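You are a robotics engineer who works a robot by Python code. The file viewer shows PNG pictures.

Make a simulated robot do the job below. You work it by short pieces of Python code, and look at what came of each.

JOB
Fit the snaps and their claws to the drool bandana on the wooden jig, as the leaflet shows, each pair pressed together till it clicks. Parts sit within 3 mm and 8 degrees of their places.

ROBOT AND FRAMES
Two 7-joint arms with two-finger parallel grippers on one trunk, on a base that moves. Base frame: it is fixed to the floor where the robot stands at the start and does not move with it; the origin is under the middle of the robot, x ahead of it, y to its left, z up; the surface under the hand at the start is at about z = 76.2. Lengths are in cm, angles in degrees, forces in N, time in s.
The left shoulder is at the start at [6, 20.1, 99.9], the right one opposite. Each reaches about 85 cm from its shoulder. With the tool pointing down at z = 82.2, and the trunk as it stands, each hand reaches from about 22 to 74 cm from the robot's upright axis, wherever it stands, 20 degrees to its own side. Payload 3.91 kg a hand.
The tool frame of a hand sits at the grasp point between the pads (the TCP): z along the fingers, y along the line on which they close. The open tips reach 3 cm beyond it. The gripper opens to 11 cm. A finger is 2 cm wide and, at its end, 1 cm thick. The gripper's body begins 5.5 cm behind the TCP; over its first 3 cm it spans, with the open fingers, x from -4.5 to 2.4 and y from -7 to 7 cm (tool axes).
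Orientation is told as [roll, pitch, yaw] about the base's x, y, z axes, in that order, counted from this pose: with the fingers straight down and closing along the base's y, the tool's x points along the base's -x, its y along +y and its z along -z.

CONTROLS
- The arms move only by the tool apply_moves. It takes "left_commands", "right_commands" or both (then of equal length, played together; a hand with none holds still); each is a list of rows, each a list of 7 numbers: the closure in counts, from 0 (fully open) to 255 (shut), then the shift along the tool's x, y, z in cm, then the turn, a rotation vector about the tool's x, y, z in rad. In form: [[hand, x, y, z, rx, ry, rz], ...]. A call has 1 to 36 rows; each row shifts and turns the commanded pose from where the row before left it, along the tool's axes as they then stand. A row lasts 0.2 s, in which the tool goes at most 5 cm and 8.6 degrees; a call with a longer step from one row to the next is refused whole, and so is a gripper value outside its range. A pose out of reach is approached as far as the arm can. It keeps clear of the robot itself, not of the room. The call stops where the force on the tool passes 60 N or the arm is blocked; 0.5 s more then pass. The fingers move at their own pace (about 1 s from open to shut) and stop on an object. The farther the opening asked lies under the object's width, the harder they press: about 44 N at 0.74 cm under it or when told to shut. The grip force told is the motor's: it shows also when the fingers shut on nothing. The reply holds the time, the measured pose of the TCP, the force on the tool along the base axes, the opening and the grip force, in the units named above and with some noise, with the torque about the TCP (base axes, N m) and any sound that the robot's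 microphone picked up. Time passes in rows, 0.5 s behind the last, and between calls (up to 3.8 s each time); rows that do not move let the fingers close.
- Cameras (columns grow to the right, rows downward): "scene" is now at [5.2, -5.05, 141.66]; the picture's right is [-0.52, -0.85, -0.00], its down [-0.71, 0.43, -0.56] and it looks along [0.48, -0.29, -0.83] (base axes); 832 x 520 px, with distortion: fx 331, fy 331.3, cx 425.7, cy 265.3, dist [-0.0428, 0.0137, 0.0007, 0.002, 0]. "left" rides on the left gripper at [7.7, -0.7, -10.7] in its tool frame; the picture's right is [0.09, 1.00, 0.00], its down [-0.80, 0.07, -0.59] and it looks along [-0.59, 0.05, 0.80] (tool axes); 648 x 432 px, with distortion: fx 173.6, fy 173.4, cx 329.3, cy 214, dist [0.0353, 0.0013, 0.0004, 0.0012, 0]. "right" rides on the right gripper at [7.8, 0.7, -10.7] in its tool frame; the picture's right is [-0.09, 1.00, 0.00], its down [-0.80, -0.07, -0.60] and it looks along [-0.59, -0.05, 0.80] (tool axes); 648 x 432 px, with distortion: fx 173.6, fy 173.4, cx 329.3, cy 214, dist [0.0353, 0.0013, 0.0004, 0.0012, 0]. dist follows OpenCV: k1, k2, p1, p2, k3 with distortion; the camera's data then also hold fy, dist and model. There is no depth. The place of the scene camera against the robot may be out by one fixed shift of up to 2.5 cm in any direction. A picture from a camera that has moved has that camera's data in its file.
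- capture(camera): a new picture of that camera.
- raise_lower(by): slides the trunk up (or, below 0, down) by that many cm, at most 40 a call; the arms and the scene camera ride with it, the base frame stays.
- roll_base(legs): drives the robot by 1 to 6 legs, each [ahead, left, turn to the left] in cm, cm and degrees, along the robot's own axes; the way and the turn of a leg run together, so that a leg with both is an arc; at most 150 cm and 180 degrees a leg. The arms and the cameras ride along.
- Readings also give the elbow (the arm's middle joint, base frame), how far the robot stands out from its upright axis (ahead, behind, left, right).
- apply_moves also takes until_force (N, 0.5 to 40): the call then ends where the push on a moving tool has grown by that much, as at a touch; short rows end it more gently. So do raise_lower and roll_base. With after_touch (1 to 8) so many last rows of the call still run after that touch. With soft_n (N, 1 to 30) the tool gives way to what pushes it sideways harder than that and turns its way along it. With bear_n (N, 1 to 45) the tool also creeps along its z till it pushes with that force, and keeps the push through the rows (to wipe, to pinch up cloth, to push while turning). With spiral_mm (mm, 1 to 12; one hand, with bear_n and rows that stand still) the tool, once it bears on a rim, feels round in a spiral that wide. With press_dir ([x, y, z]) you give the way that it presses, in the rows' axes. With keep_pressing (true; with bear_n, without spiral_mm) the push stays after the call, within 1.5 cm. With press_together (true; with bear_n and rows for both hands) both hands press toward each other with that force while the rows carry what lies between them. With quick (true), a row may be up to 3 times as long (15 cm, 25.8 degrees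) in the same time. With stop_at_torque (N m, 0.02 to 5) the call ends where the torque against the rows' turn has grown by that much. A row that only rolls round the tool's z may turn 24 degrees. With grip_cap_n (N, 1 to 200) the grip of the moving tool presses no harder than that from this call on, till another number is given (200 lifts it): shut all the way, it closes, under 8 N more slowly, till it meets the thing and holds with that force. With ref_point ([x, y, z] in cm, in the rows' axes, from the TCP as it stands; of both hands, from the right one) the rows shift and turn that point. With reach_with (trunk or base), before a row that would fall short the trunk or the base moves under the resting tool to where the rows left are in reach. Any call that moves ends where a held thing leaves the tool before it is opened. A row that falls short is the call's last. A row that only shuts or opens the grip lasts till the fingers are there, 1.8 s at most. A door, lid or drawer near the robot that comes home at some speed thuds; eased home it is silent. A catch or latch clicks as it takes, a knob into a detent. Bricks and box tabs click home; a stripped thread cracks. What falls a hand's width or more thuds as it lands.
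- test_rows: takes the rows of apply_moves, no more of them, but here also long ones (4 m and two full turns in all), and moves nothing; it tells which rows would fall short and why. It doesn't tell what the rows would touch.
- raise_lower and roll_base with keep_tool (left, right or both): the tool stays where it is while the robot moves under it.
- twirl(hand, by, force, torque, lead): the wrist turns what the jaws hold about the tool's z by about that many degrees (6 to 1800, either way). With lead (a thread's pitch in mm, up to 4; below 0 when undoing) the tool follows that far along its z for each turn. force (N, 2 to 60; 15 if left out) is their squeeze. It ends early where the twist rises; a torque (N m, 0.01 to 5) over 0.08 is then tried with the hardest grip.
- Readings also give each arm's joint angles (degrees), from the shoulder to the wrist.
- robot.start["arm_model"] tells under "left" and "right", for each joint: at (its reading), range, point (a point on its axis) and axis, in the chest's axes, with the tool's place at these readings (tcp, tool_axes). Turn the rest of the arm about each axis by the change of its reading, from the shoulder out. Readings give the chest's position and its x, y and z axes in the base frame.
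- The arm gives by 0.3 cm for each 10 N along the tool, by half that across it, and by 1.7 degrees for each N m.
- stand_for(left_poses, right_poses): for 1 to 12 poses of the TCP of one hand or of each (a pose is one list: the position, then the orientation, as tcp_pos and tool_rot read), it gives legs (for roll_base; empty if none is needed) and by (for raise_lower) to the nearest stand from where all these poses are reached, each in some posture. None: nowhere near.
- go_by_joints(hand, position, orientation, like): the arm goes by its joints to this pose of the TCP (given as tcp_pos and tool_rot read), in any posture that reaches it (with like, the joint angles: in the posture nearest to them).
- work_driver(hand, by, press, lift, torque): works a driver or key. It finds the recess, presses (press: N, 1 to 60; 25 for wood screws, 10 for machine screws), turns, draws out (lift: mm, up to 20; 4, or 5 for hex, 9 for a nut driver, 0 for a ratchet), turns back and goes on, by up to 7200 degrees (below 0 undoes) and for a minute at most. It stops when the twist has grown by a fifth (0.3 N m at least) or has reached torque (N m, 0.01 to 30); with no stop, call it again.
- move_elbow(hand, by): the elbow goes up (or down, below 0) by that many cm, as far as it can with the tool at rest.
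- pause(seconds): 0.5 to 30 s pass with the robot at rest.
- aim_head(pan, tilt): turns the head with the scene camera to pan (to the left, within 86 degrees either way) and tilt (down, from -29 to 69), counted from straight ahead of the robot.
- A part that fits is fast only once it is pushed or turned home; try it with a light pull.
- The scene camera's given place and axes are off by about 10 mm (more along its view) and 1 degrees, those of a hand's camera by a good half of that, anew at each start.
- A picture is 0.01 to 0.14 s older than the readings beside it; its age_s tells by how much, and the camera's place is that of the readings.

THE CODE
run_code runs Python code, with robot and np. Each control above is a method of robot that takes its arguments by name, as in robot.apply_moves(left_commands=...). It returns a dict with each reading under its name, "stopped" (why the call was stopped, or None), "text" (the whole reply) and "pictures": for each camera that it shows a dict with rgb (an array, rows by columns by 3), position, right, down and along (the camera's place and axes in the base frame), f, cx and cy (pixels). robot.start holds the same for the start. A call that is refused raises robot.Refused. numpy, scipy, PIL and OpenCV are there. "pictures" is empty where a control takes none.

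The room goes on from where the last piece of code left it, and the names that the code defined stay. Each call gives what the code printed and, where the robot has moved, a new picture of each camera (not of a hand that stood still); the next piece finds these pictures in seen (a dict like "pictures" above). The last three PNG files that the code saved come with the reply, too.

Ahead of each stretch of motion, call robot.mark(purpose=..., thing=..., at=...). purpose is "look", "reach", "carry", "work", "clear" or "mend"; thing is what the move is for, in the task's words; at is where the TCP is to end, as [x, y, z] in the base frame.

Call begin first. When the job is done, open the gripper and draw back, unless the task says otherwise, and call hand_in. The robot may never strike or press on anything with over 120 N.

Request:
begin()

```text
The code runs in /workdir/runs/start0.
time: 0.0
left_tcp_pos: [44.41, -4.32, 103.08]
left_tool_rot: [0.2, 0.0, 0.1]
left_contact_force: [-0.2, 0.8, 0.0]
left_torque: [-0.02, 0.03, -0.03]
left_finger_gap: 10.99
left_gripper_force: 0.1
left_joint angles: [-42.3, 37.8, -5.3, 76.2, -12.7, 78.8, 41.6]
left_elbow: [21.06, 16.2, 129.69]
right_tcp_pos: [31.52, -44.64, 100.69]
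right_tool_rot: [0.0, 0.0, 0.1]
right_contact_force: [0.3, -0.4, 0.7]
right_torque: [0.01, -0.03, -0.04]
right_finger_gap: 11.0
right_gripper_force: 0.2
right_joint angles: [9.4, -1.7, -21.4, 101.5, -18.9, 70.4, -26.0]
right_elbow: [5.14, -31.66, 131.95]
trunk travel left (down, up): [-44.3, 14.7]
robot x, y, heading: [-0.12, -0.05, 0.2]
stands out: [49.7, 28.7, 29.8, 51.6]
chest position: [0.14, -0.13, 99.98]
chest axes: [[1.0, 0.0, -0.0014], [0.0, 1.0, 0.0011], [0.0014, -0.0011, 1.0]]
head pan, tilt: [-31.5, 55.8]
at 0 s; pictures: scene, right, left
```

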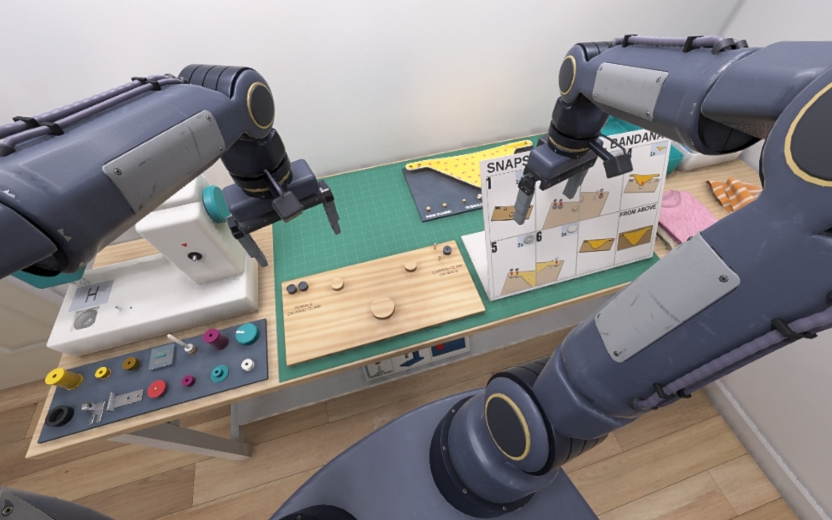

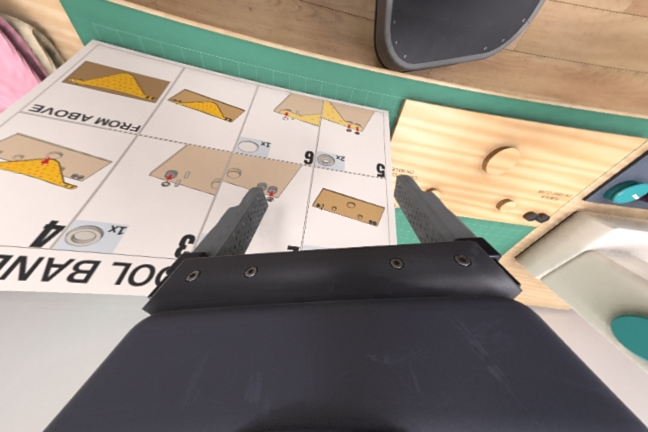

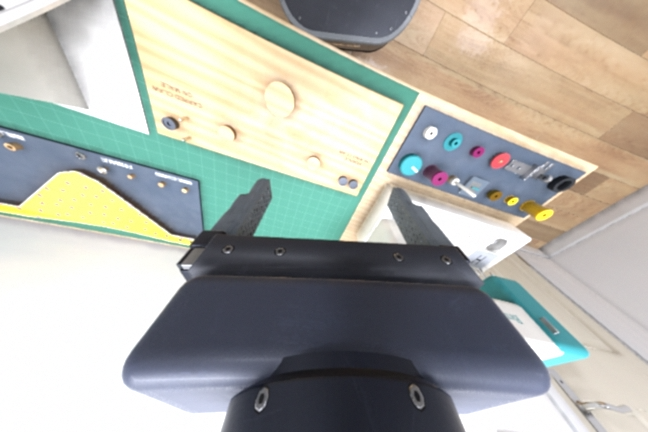

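```python
from PIL import Image
import cv2, os
print(os.getcwd(), os.listdir('.'))
S=robot.start
print(S.keys())
for k,p in S['pictures'].items():
    print(k,{a:(b if a!='rgb' else b.shape) for a,b in p.items()})
def crop(p,box,s,name,rot=0):
    im=Image.fromarray(p['rgb'] if isinstance(p,dict) else p).crop(box)
    im=im.resize((int(im.width*s),int(im.height*s)),Image.LANCZOS)
    if rot: im=im.rotate(rot,expand=True)
    im.save(name)
crop(S['pictures']['scene'],(465,115,685,310),5,'a.png')
crop(S['pictures']['right'],(0,30,420,310),3.5,'b.png',180)
crop(S['pictures']['scene'],(270,130,540,380),4.5,'c.png')
print(S['arm_model'])
```

```text
/workdir/runs/start0 ['now.json', '.link', '.new', '.mark', '.shown', 'printed.txt', 'pics']
dict_keys(['stopped', 'text', 'time', 'left_tcp_pos', 'left_tool_rot', 'left_contact_force', 'left_torque', 'left_finger_gap', 'left_gripper_force', 'left_joint angles', 'left_elbow', 'right_tcp_pos', 'right_tool_rot', 'right_contact_force', 'right_torque', 'right_finger_gap', 'right_gripper_force', 'right_joint angles', 'right_elbow', 'trunk travel left (down, up)', 'robot x, y, heading', 'stands out', 'chest position', 'chest axes', 'head pan, tilt', 'pictures', 'arm_model'])
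scene {'position': array([  5.2 ,  -5.05, 141.66]), 'right': array([-5.223e-01, -8.528e-01, -2.000e-04]), 'down': array([-0.7064,  0.4328, -0.5601]), 'along': array([ 0.4777, -0.2924, -0.8284]), 'f': 331.0, 'cx': 425.7, 'cy': 265.3, 'fy': 331.3, 'dist': array([-0.0428,  0.0137,  0.0007,  0.002 ,  0.    ]), 'model': 'radial', 'age_s': 0.026, 'rgb': (520, 832, 3)}
right {'position': array([ 24.01, -43.87, 111.45]), 'right': array([8.760e-02, 9.961e-01, 8.000e-04]), 'down': array([ 0.8016, -0.071 ,  0.5936]), 'along': array([ 0.5914, -0.0514, -0.8047]), 'f': 173.6, 'cx': 329.3, 'cy': 214.0, 'fy': 173.4, 'dist': array([0.0353, 0.0013, 0.0004, 0.0012, 0.    ]), 'model': 'radial', 'age_s': 0.023, 'rgb': (432, 648, 3)}
left {'position': array([ 36.73,  -4.99, 113.93]), 'right': array([-0.0878,  0.9961,  0.0024]), 'down': array([0.802 , 0.0693, 0.5934]), 'along': array([ 0.5909,  0.0541, -0.805 ]), 'f': 173.6, 'cx': 329.3, 'cy': 214.0, 'fy': 173.4, 'dist': array([0.0353, 0.0013, 0.0004, 0.0012, 0.    ]), 'model': 'radial', 'age_s': 0.044, 'rgb': (432, 648, 3)}
{'left': {'at': [-42.29, 37.85, -5.29, 76.22, -12.75, 78.81, 41.64], 'range': [[-129.0, 129.0], [-84.0, 118.0], [-147.0, 147.0], [2.0, 152.0], [-164.0, 164.0], [-115.0, 115.0], [-172.0, 172.0]], 'point': [[5.88, 14.71, -15.1], [5.86, 20.25, 0.01], [10.45, 19.07, 8.97], [21.16, 16.32, 29.89], [28.48, 9.81, 27.98], [44.05, -4.02, 23.91], [44.06, -4.03, 16.91]], 'axis': [[-0.0013, 0.3439, 0.939], [0.6733, 0.6946, -0.2535], [-0.4526, 0.1161, -0.8841], [0.6165, 0.7571, -0.2162], [-0.7335, 0.652, 0.1918], [0.6644, 0.7474, 0.0003], [-0.0019, 0.0013, 1.0]], 'slides': [False, False, False, False, False, False, False], 'tcp': [44.09, -4.05, 3.41], 'tool_axes': [[-1.0, -0.0001, -0.0019], [-0.0001, 1.0, -0.0012], [0.0019, -0.0013, -1.0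]]}, 'right': {'at': [9.38, -1.7, -21.42, 101.53, -18.85, 70.43, -25.99], 'range': [[-129.0, 129.0], [-84.0, 118.0], [-147.0, 147.0], [2.0, 152.0], [-164.0, 164.0], [-115.0, 115.0], [-172.0, 172.0]], 'point': [[5.88, -14.53, -15.07], [5.86, -20.03, 0.05], [5.55, -23.45, 9.59], [4.83, -31.43, 31.86], [13.29, -35.56, 28.53], [31.27, -44.33, 21.46], [31.29, -44.33, 14.46]], 'axis': [[0.0013, 0.3419, -0.9398], [0.1625, 0.9272, 0.3375], [-0.0305, -0.3372, 0.941], [0.5116, 0.8035, 0.3045], [0.8475, -0.4133, -0.3331], [0.4383, 0.8988, -0.0001], [0.0018, -0.001, -1.0]], 'slides': [False, False, False, False, False, False, False], 'tcp': [31.31, -44.35, 0.96], 'tool_axes': [[-1.0, 0.0, -0.0018], [0.0, 1.0, -0.001], [0.0018, -0.001, -1.0]]}}
at 0 s; pictures: a.png, b.png, c.png
```

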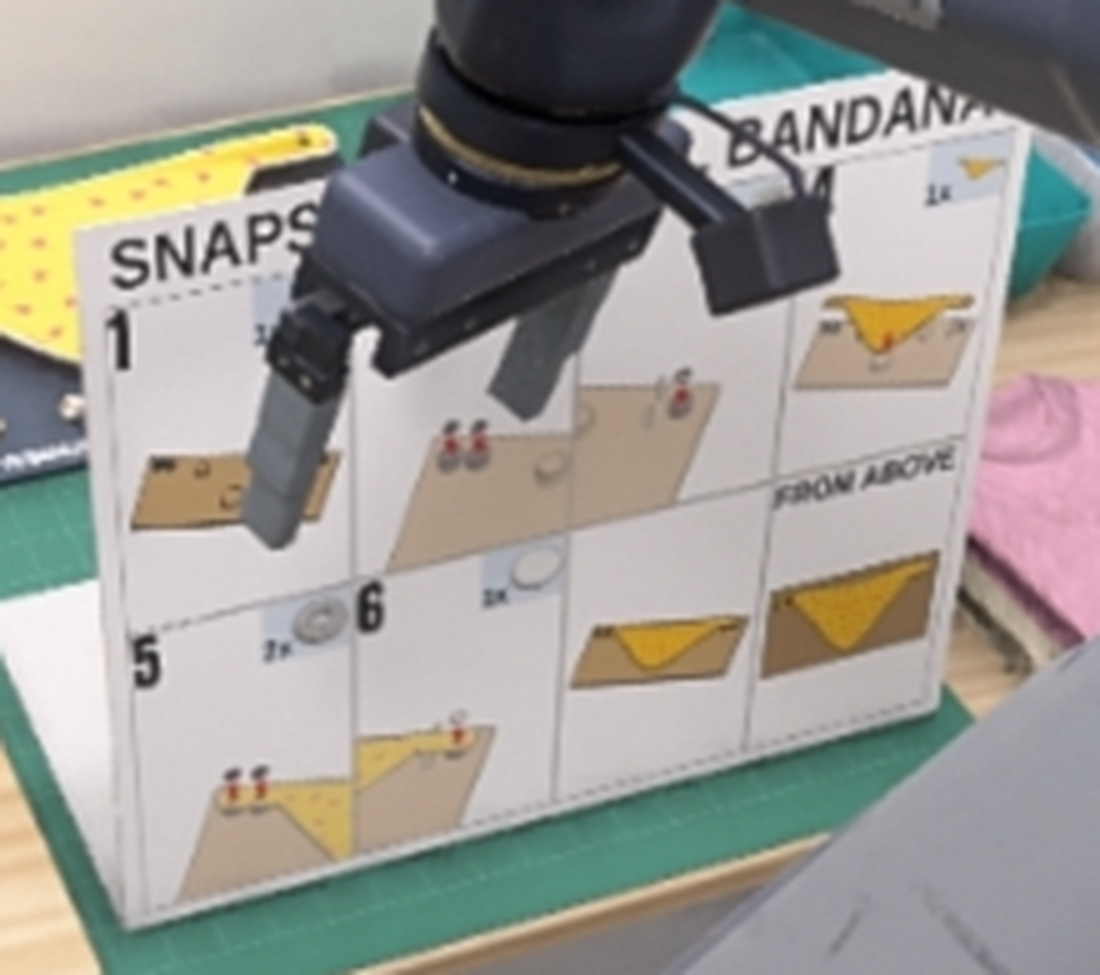

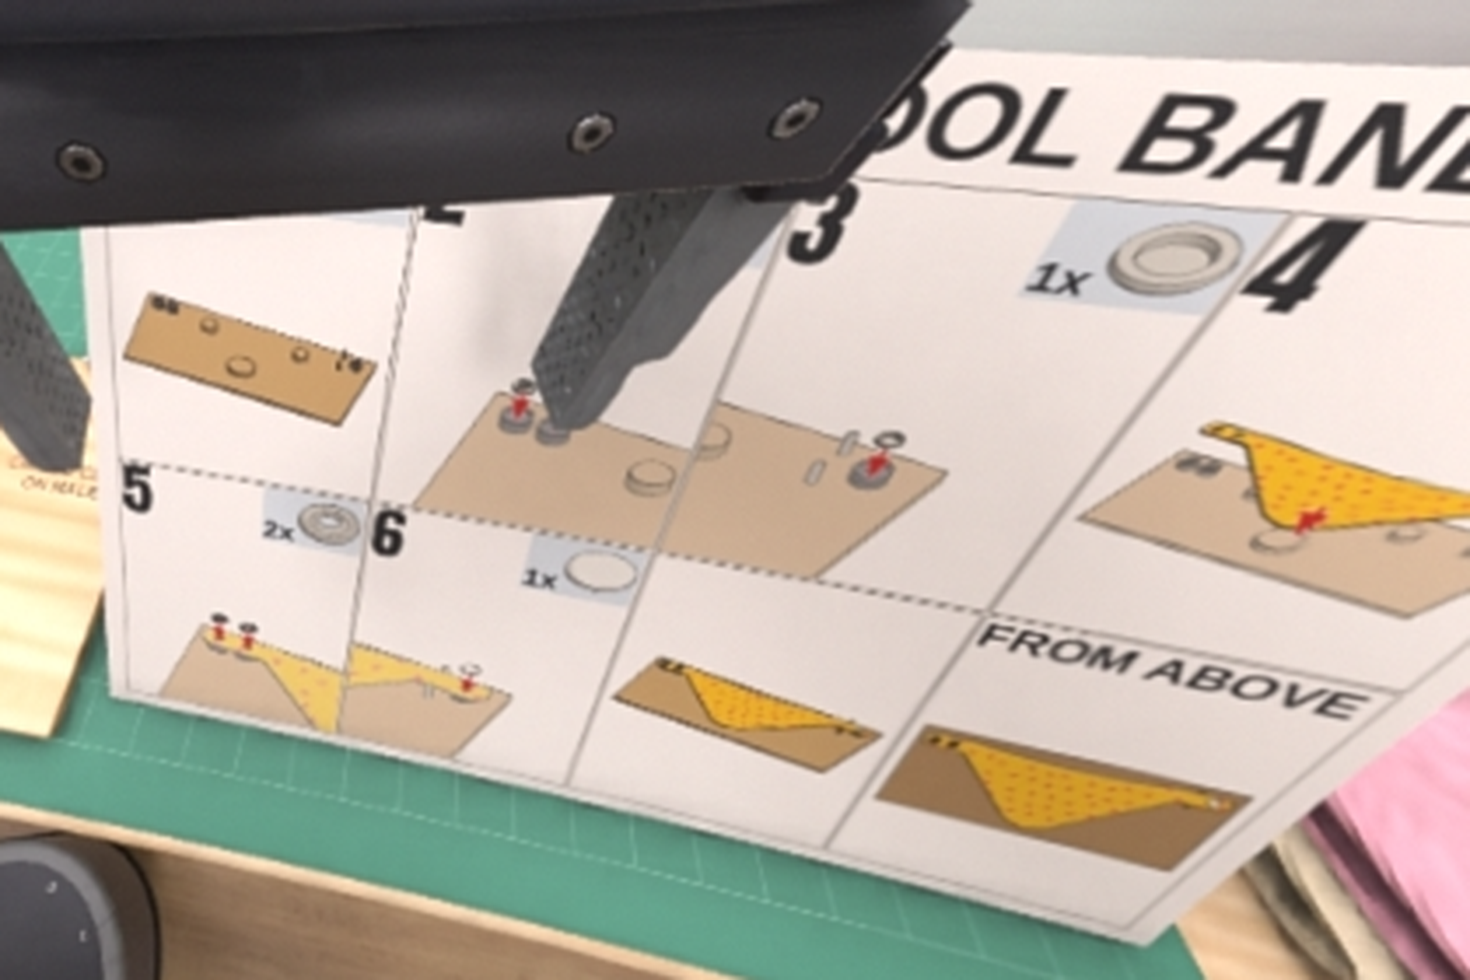

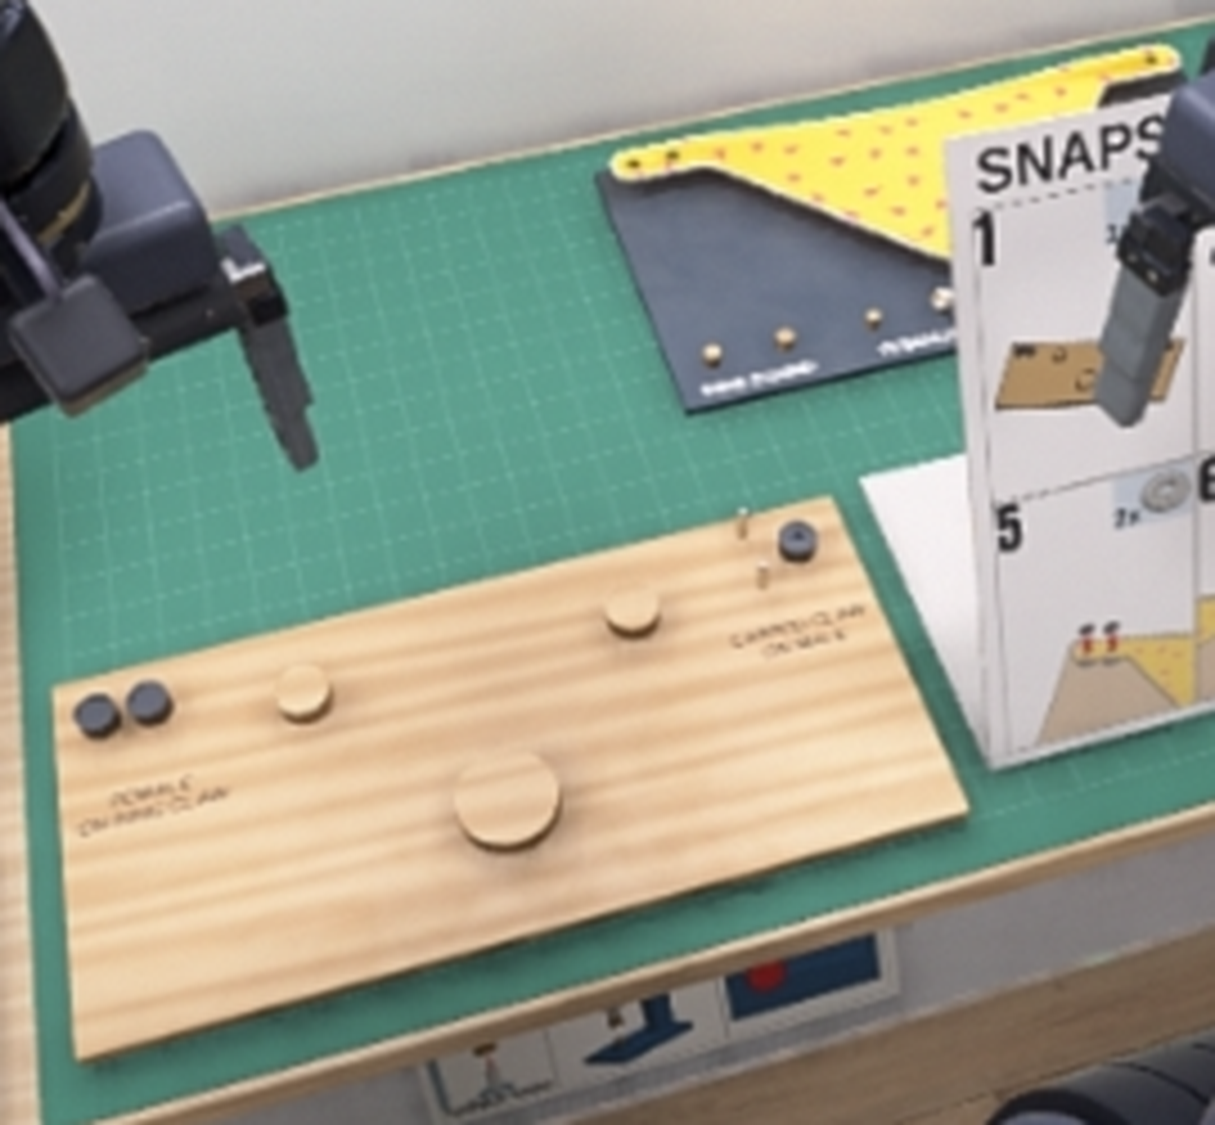

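```python
from scipy.spatial.transform import Rotation as Rot
def KD(p): return np.array([[p['f'],0,p['cx']],[0,p['fy'],p['cy']],[0,0,1.]]), np.array(p['dist'],float)
def RC(p): return np.array([p['right'],p['down'],p['along']],float)
def proj(p,X):
    X=np.asarray(X,float); sh=X.shape
    c=(X.reshape(-1,3)-p['position'])@RC(p).T
    x=c[:,0]/c[:,2]; y=c[:,1]/c[:,2]; k1,k2,p1,p2,k3=p['dist']
    r2=x*x+y*y; d=1+k1*r2+k2*r2**2+k3*r2**3
    xd=x*d+2*p1*x*y+p2*(r2+2*x*x); yd=y*d+p1*(r2+2*y*y)+2*p2*x*y
    uv=np.stack([p['f']*xd+p['cx'],p['fy']*yd+p['cy']],1)
    uv[c[:,2]<=0]=-1e4
    return uv.reshape(sh[:-1]+(2,))
def ray(p,uv):
    K,D=KD(p)
    n=cv2.undistortPointsIter(np.array(uv,float).reshape(-1,1,2),K,D,None,None,(3,100,1e-10)).reshape(2)
    d=RC(p).T@np.array([n[0],n[1],1]); return d/np.linalg.norm(d)
def onz(p,uv,z):
    d=ray(p,uv); return p['position']+d*(z-p['position'][2])/d[2]
def tri(obs):
    A=np.zeros((3,3));b=np.zeros(3)
    for p,uv in obs:
        d=ray(p,uv);M=np.eye(3)-np.outer(d,d);A+=M;b+=M@p['position']
    X=np.linalg.solve(A,b)
    return X,[np.round(proj(p,X)-uv,1) for p,uv in obs]
def ortho(p,x0,x1,y0,y1,z,s,name=None,grid=5):
    xs=np.arange(x1,x0,-1/s); ys=np.arange(y1,y0,-1/s)
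    X,Y=np.meshgrid(xs,ys,indexing='ij')
    uv=proj(p,np.stack([X,Y,np.full_like(X,z)],-1)).astype(np.float32)
    im=cv2.remap(p['rgb'],uv[...,0],uv[...,1],cv2.INTER_CUBIC)
    im=np.ascontiguousarray(im)
    if grid:
        for x in np.arange(np.ceil(x0/grid)*grid,x1,grid):
            r=int(round((x1-x)*s)); cv2.line(im,(0,r),(12,r),(255,0,0),1); cv2.putText(im,'%g'%x,(14,r+4),0,0.45,(255,0,0),1)
            for y in np.arange(np.ceil(y0/grid)*grid,y1,grid):
                c=int(round((y1-y)*s)); cv2.drawMarker(im,(c,r),(255,0,0),cv2.MARKER_CROSS,5,1)
        for y in np.arange(np.ceil(y0/grid)*grid,y1,grid):
            c=int(round((y1-y)*s)); cv2.line(im,(c,0),(c,12),(255,0,0),1); cv2.putText(im,'%g'%y,(c-10,26),0,0.45,(255,0,0),1)
    if name: Image.fromarray(im).save(name)
    return im
P0=S['pictures']
ortho(P0['scene'],15,80,-75,10,77,15,'a.png')
ortho(P0['left'],15,80,-75,10,77,15,'b.png')
crop(P0['left'],(0,80,260,260),5,'c.png',180)
```

```text
at 0 s; pictures: a.png, b.png, c.png
```

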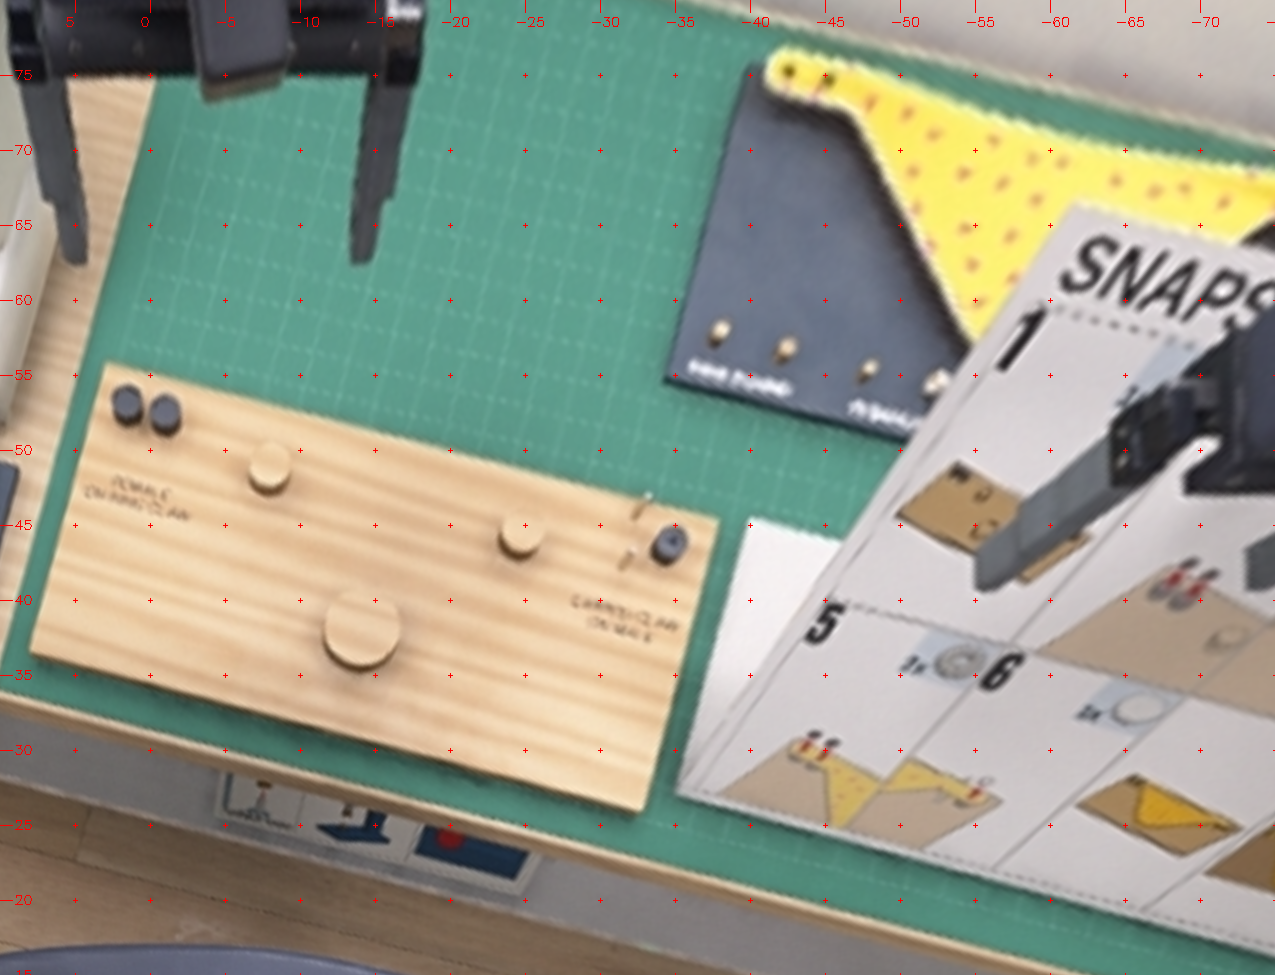

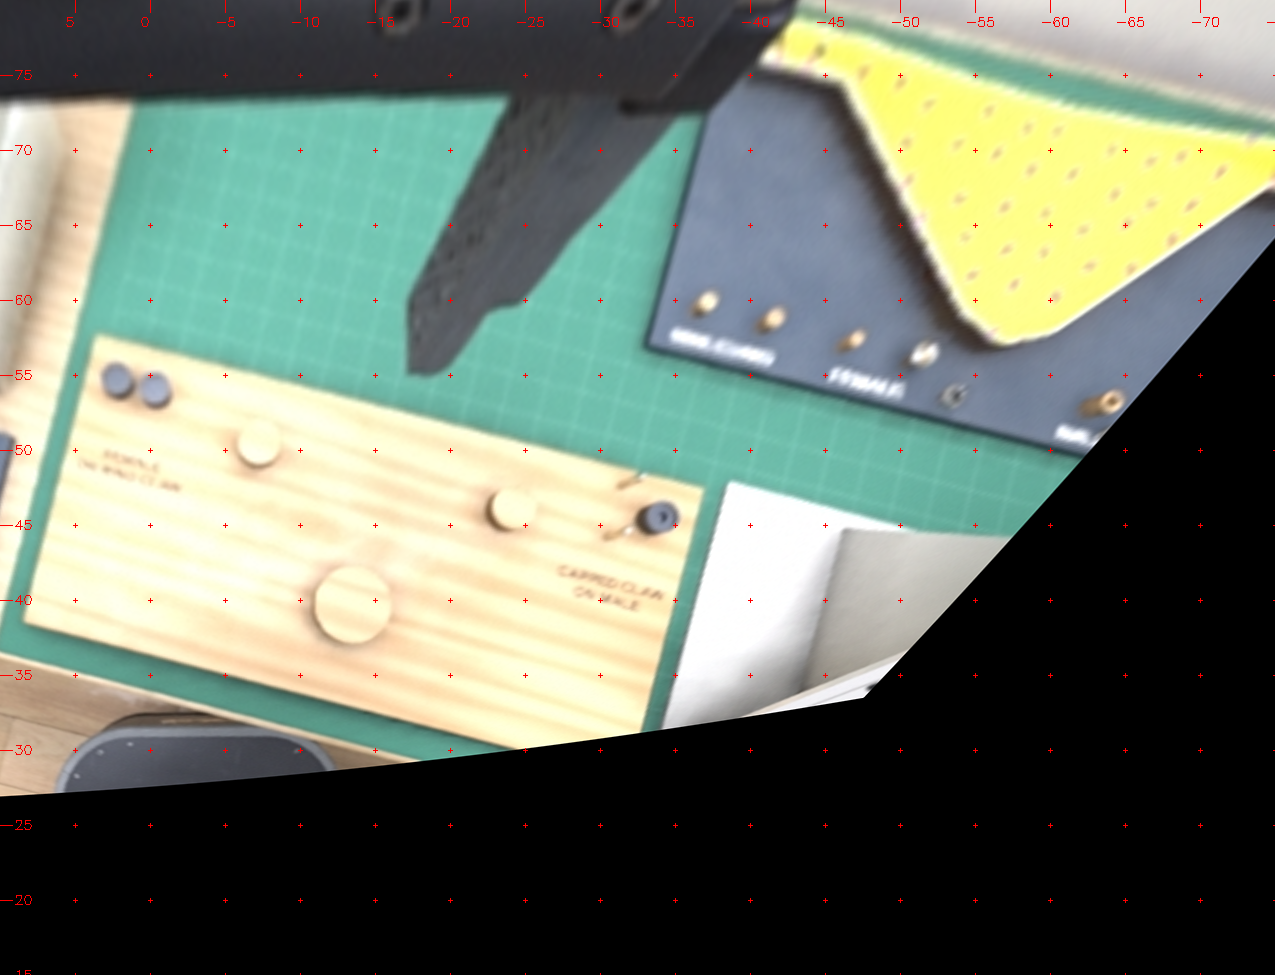

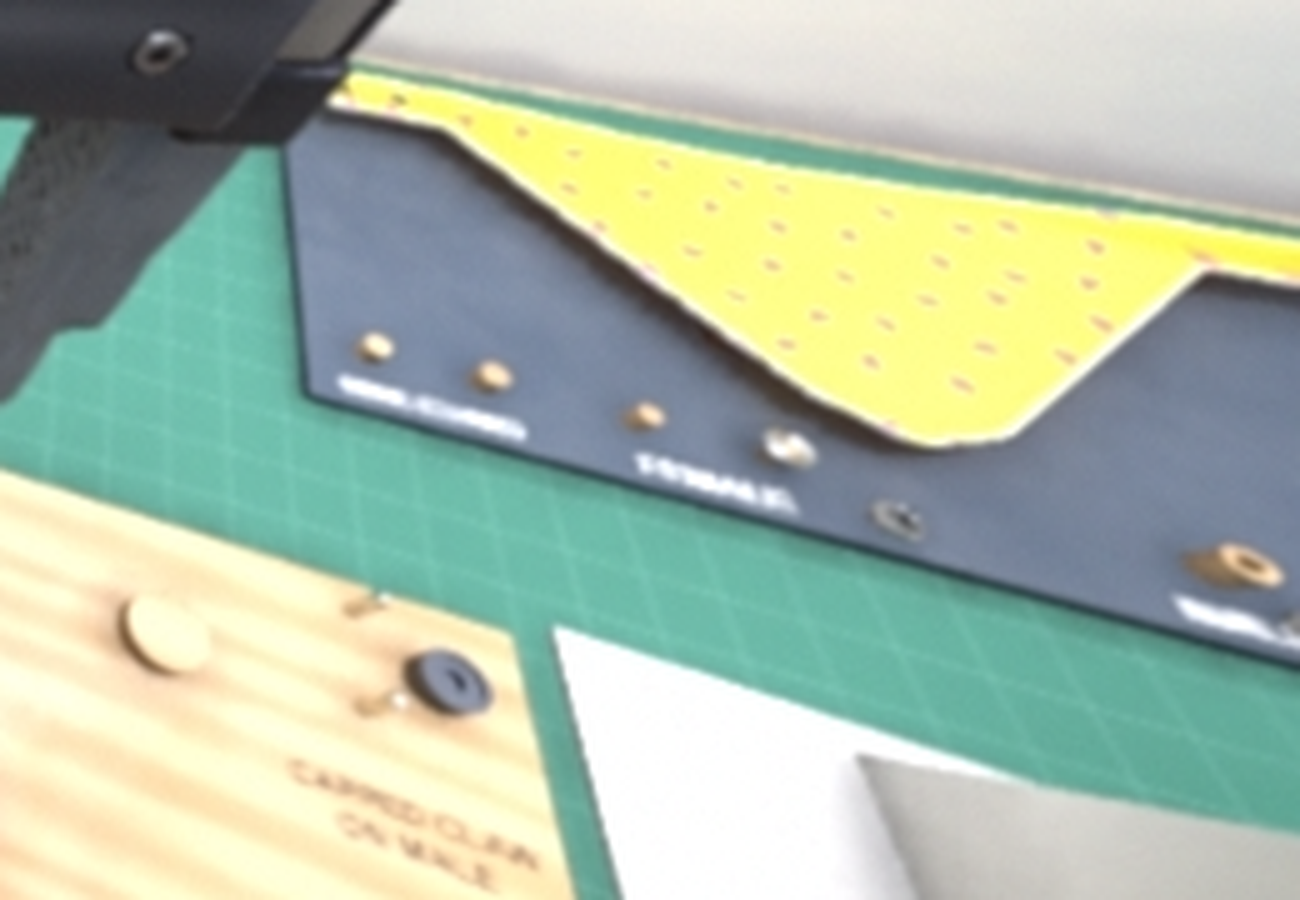

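```python
def cap(cam,n=4):
    ims=[];ps=[]
    for i in range(n):
        r=robot.capture(camera=cam); p=r['pictures'][cam]; ims.append(p['rgb'].astype(np.float32)); ps.append(p)
    q=dict(p); q['rgb']=np.clip(np.mean(ims,0)+.5,0,255).astype(np.uint8)
    for k in ('position','right','down','along'): q[k]=np.mean([a[k] for a in ps],0)
    q['r']={k:v for k,v in r.items() if k!='pictures'}
    return q
sc0=cap('scene',6); l0=cap('left',6); r0=cap('right',4)
print(r0['r'])
crop(sc0,(395,135,545,230),9,'a.png')
crop(l0,(0,125,210,250),7,'b.png',180)
crop(sc0,(80,280,680,520),2.5,'c.png')
print(tri([(sc0,(490,301)),(r0,(388,111))]), tri([(sc0,(655,259)),(r0,(93,40))]))
print(onz(r0,(388,111),76.4),onz(r0,(93,40),76.4))
```

```text
{'stopped': None, 'text': 'taken', 'taken': ''}
(array([ 27.70577953, -34.64715725,  77.42825397]), [array([-2.8, -2.6]), array([-1. , -5.5])]) (array([ 16.07633204, -81.07730216,  71.65431704]), [array([-3.1,  1.1]), array([-8.7, -3.2])])
[ 28.63548341 -34.10139371  76.4       ] [ 17.3400772  -75.81887181  76.4       ]
at 0 s; pictures: a.png, b.png, c.png
```

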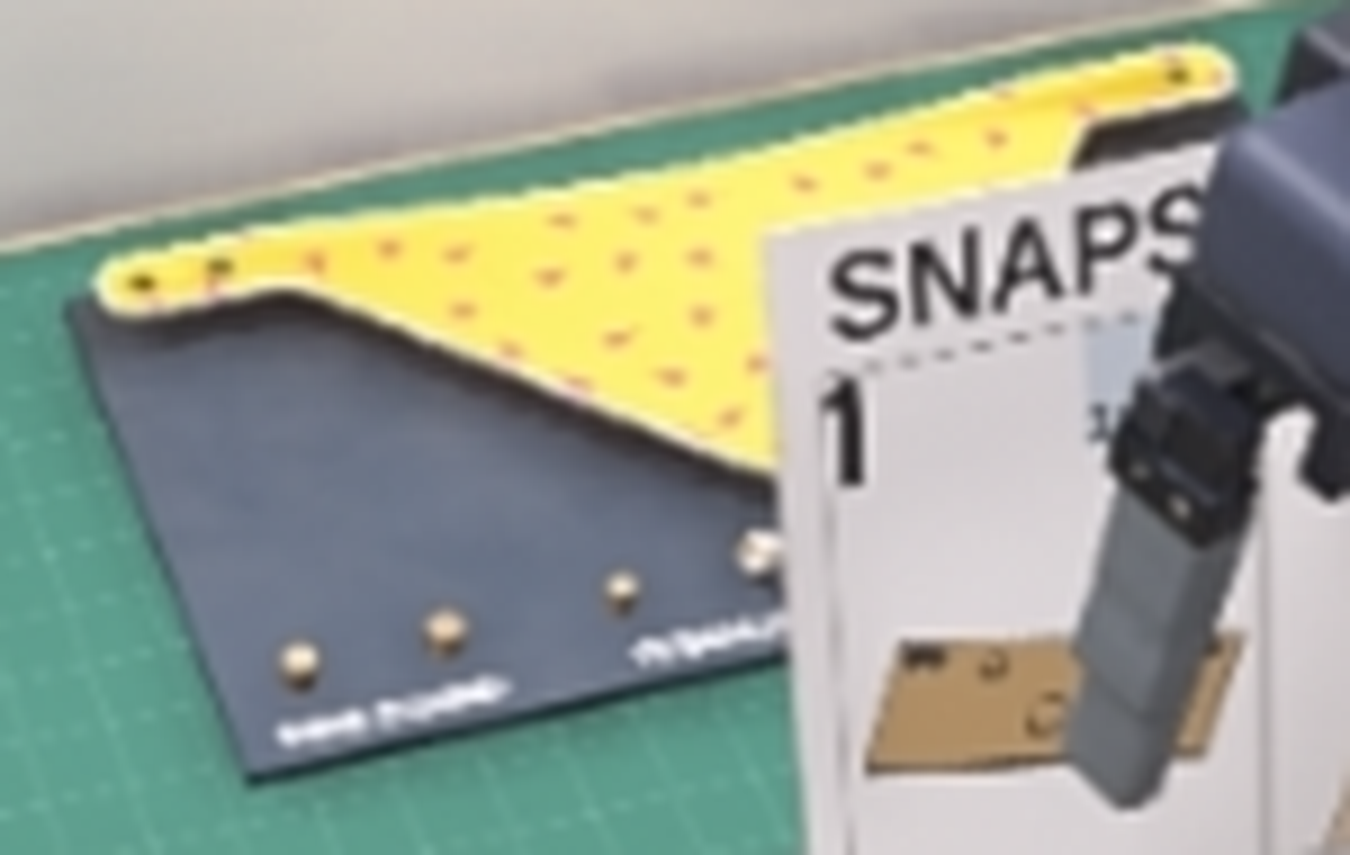

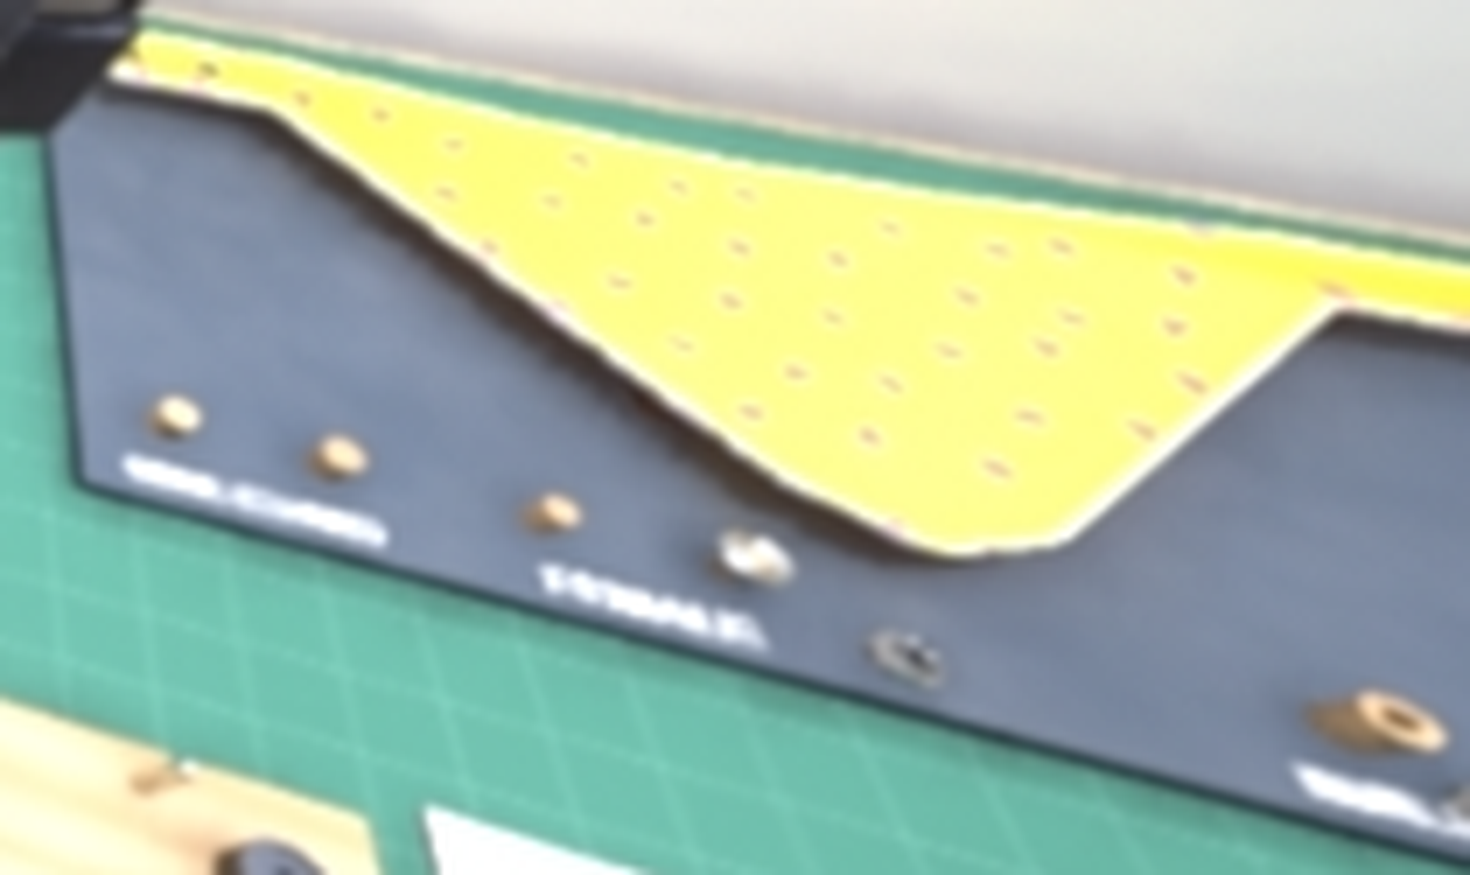

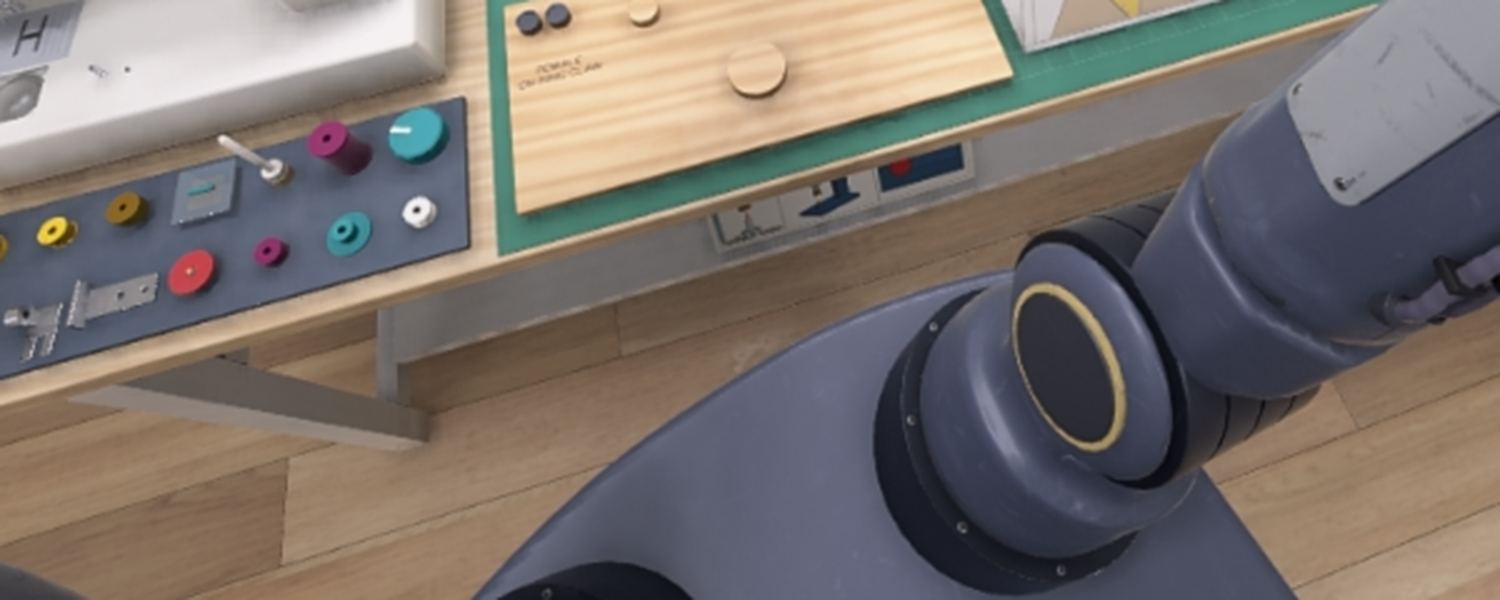

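```python
A=np.radians(-14.0); U=np.array([np.cos(A),np.sin(A),0]); V=np.array([-np.sin(A),np.cos(A),0]); Z=np.array([0,0,1.])
def uv(X): X=np.asarray(X); return np.round([X@U,X@V,X[2]],2)
def W(u,v,z): return u*U+v*V+z*Z
np.set_printoptions(suppress=True,precision=2,linewidth=160)
print('chest');
for px in [(272,518),(320,478),(380,428),(430,402),(480,390)]:
    print(px,[onz(sc0,px,z) for z in (75,80,85)])
print('leg foot',uv(onz(sc0,(248,456),0)),uv(onz(sc0,(238,440),0)))
print('base corners',tri([(l0,(300,33)),(r0,(388,66))]),tri([(l0,(385,47)),(r0,(500,56))]))
print('table edge',[uv(onz(l0,px,76.2)) for px in [(260,7),(420,90),(598,168)]],[uv(onz(r0,px,76.2)) for px in [(200,24),(640,113)]])
# leaflet top-left : v fixed
b=onz(r0,(388,111),76.4); print('leaf BL',uv(b),'BR',uv(onz(r0,(93,40),76.4)))
sh=b-onz(sc0,(490,301),76.4); print('shift',sh)
d=ray(sc0,(480,161)); o=sc0['position']+sh
t=((b-o)@V)/(d@V); print('leaf TL',uv(o+t*d),o+t*d,np.linalg.norm(o+t*d-b))
print('back edge',uv(onz(l0,(100,230),76.2)))
crop(l0,(240,0,460,110),5,'a.png',180); crop(r0,(340,0,648,130),4,'b.png',180)
crop(r0,(380,90,648,330),5,'c.png',180)
```

```text
chest
(272, 518) [array([14.38, 18.9 , 75.  ]), array([13.69, 17.1 , 80.  ]), array([13.  , 15.31, 85.  ])]
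(320, 478) [array([15.59,  9.98, 75.  ]), array([14.81,  8.85, 80.  ]), array([14.03,  7.73, 85.  ])]
(380, 428) [array([17.28, -2.54, 75.  ]), array([16.37, -2.73, 80.  ]), array([15.47, -2.91, 85.  ])]
(430, 402) [array([ 16.37, -12.82,  75.  ]), array([ 15.53, -12.23,  80.  ]), array([ 14.7 , -11.65,  85.  ])]
(480, 390) [array([ 13.17, -22.29,  75.  ]), array([ 12.57, -20.99,  80.  ]), array([ 11.97, -19.7 ,  85.  ])]
leg foot [34.95 58.02  0.  ] [41.72 61.66  0.  ]
base corners (array([ 21.14, -18.04,  10.33]), [array([ 0.4, -2.3]), array([-0.7,  2. ])]) (array([24.14, 13.89, 29.28]), [array([ 2. , -4.9]), array([-3.4,  5. ])])
table edge [array([32.25, -7.73, 76.2 ]), array([32.65, 19.34, 76.2 ]), array([33.17, 62.99, 76.2 ])] [array([ 30.72, -54.98,  76.2 ]), array([31.38, 14.21, 76.2 ])]
leaf BL [ 36.03 -26.16  76.4 ] BR [ 35.17 -69.37  76.4 ]
shift [1.41 1.16 0.  ]
leaf TL [ 50.99 -26.16 103.  ] [ 43.14 -37.72 103.  ] 30.51170864590079
back edge [ 88.46 -44.13  76.2 ]
at 0 s; pictures: a.png, b.png, c.png
```

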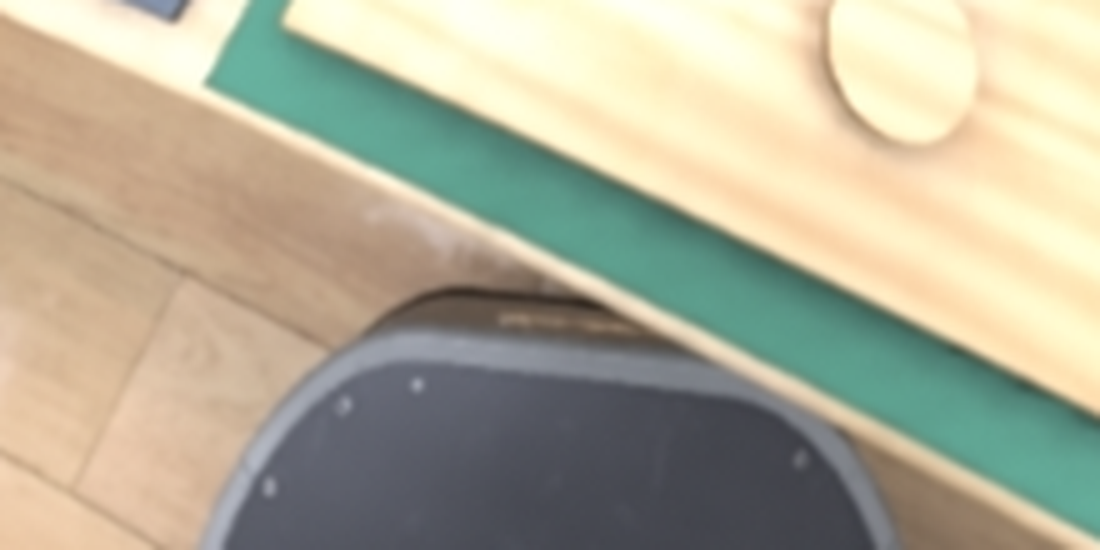

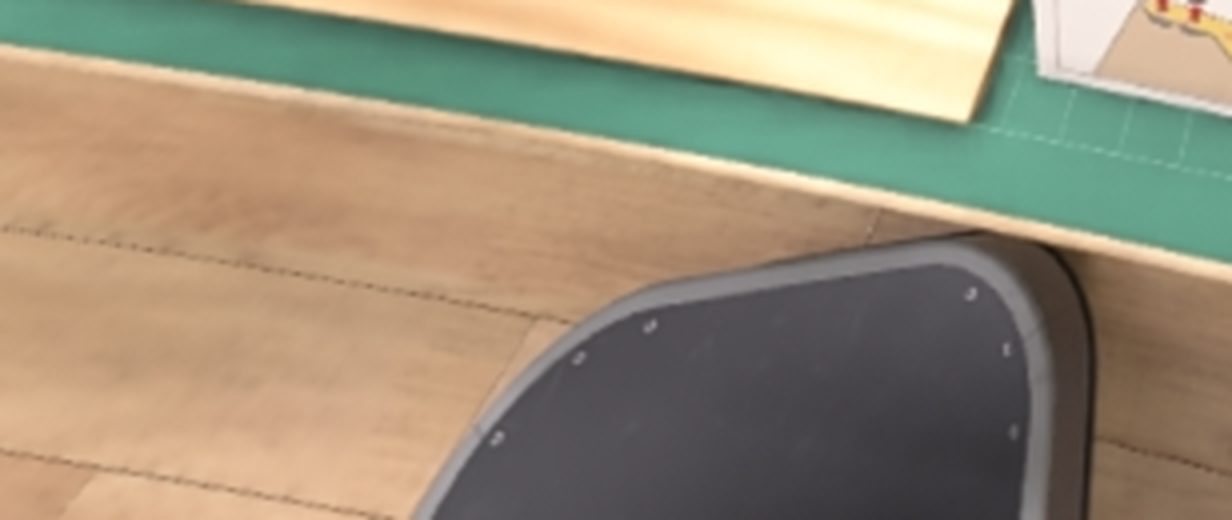

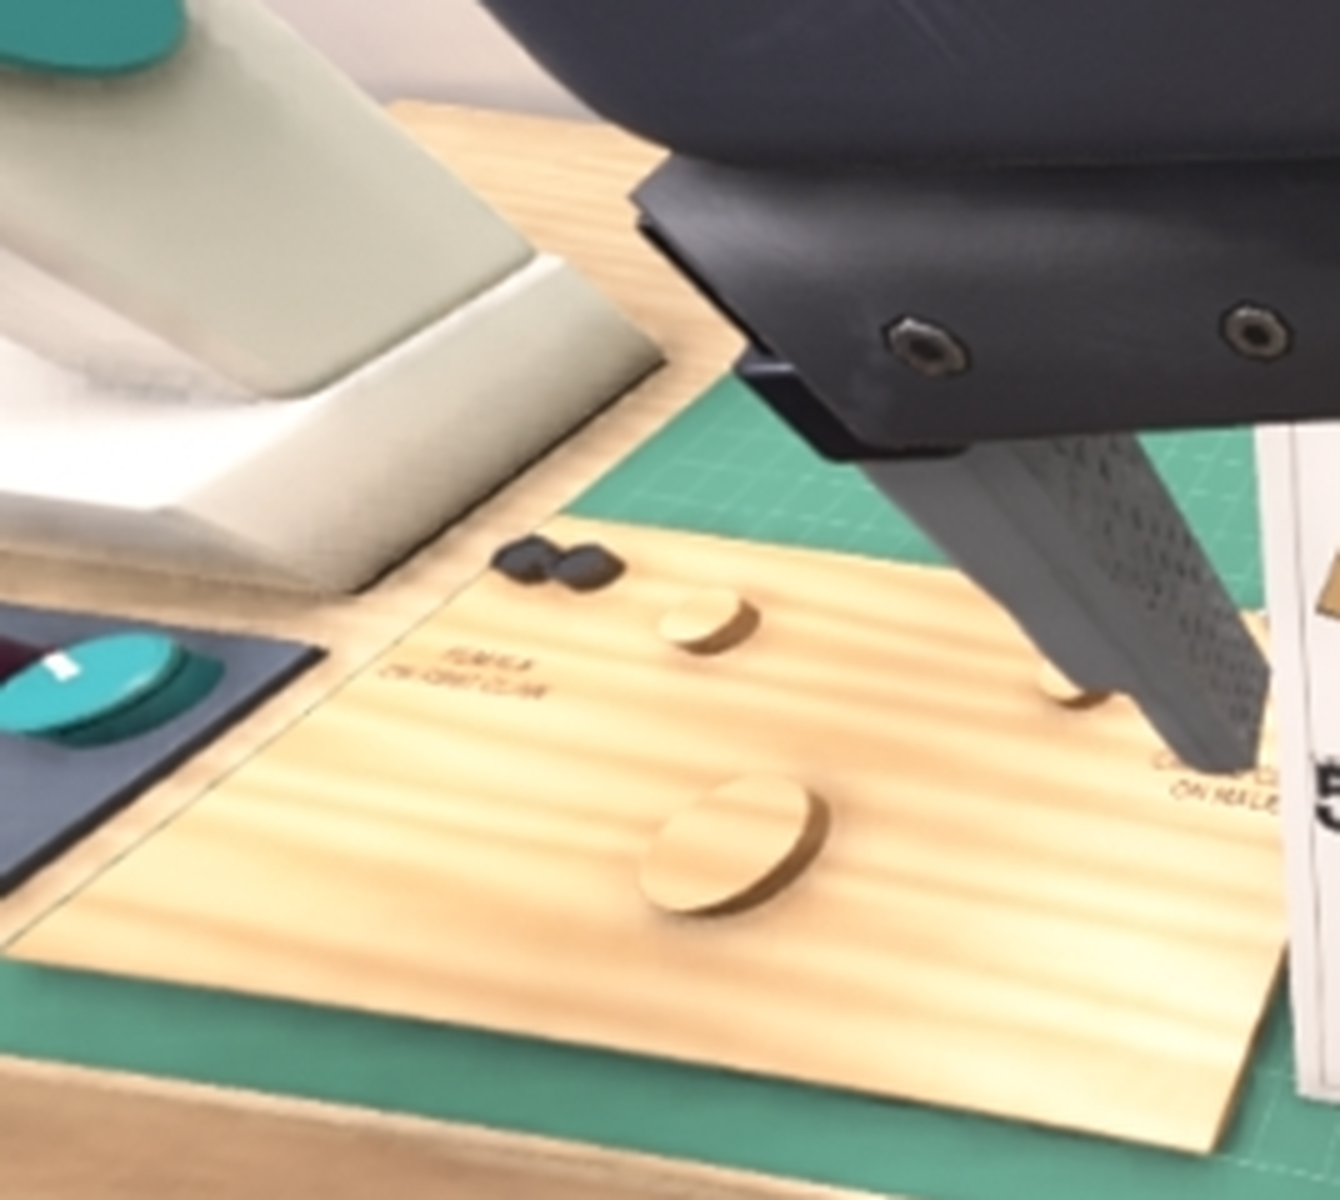

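```python
def cropg(p,box,s,name,marks=(),step=10):
    im=np.array(Image.fromarray(p['rgb']).crop(box).resize((int((box[2]-box[0])*s),int((box[3]-box[1])*s)),Image.BICUBIC))
    f=lambda q:(int(round((q[0]-box[0]+.5)*s-.5)),int(round((q[1]-box[1]+.5)*s-.5)))
    for x in range(-(-box[0]//step)*step,box[2],step):
        c=f((x,0))[0]; cv2.line(im,(c,0),(c,8),(255,0,0),1); cv2.putText(im,str(x),(c-12,20),0,0.4,(255,0,0),1)
    for y in range(-(-box[1]//step)*step,box[3],step):
        r=f((0,y))[1]; cv2.line(im,(0,r),(8,r),(255,0,0),1); cv2.putText(im,str(y),(10,r+4),0,0.4,(255,0,0),1)
    for m in marks:
        m=np.asarray(m)
        if m.ndim==1: cv2.drawMarker(im,f(m),(255,0,255),cv2.MARKER_CROSS,9,1)
        else:
            for q in m: cv2.circle(im,f(q),1,(0,255,0),-1)
    if name: Image.fromarray(im).save(name)
    return im
cropg(l0,(0,0,200,150),7,'a.png')
cropg(r0,(0,30,210,300),5,'b.png',step=20)
cropg(r0,(200,60,420,270),6,'c.png',step=20)
```

```text
at 0 s; pictures: a.png, b.png, c.png
```

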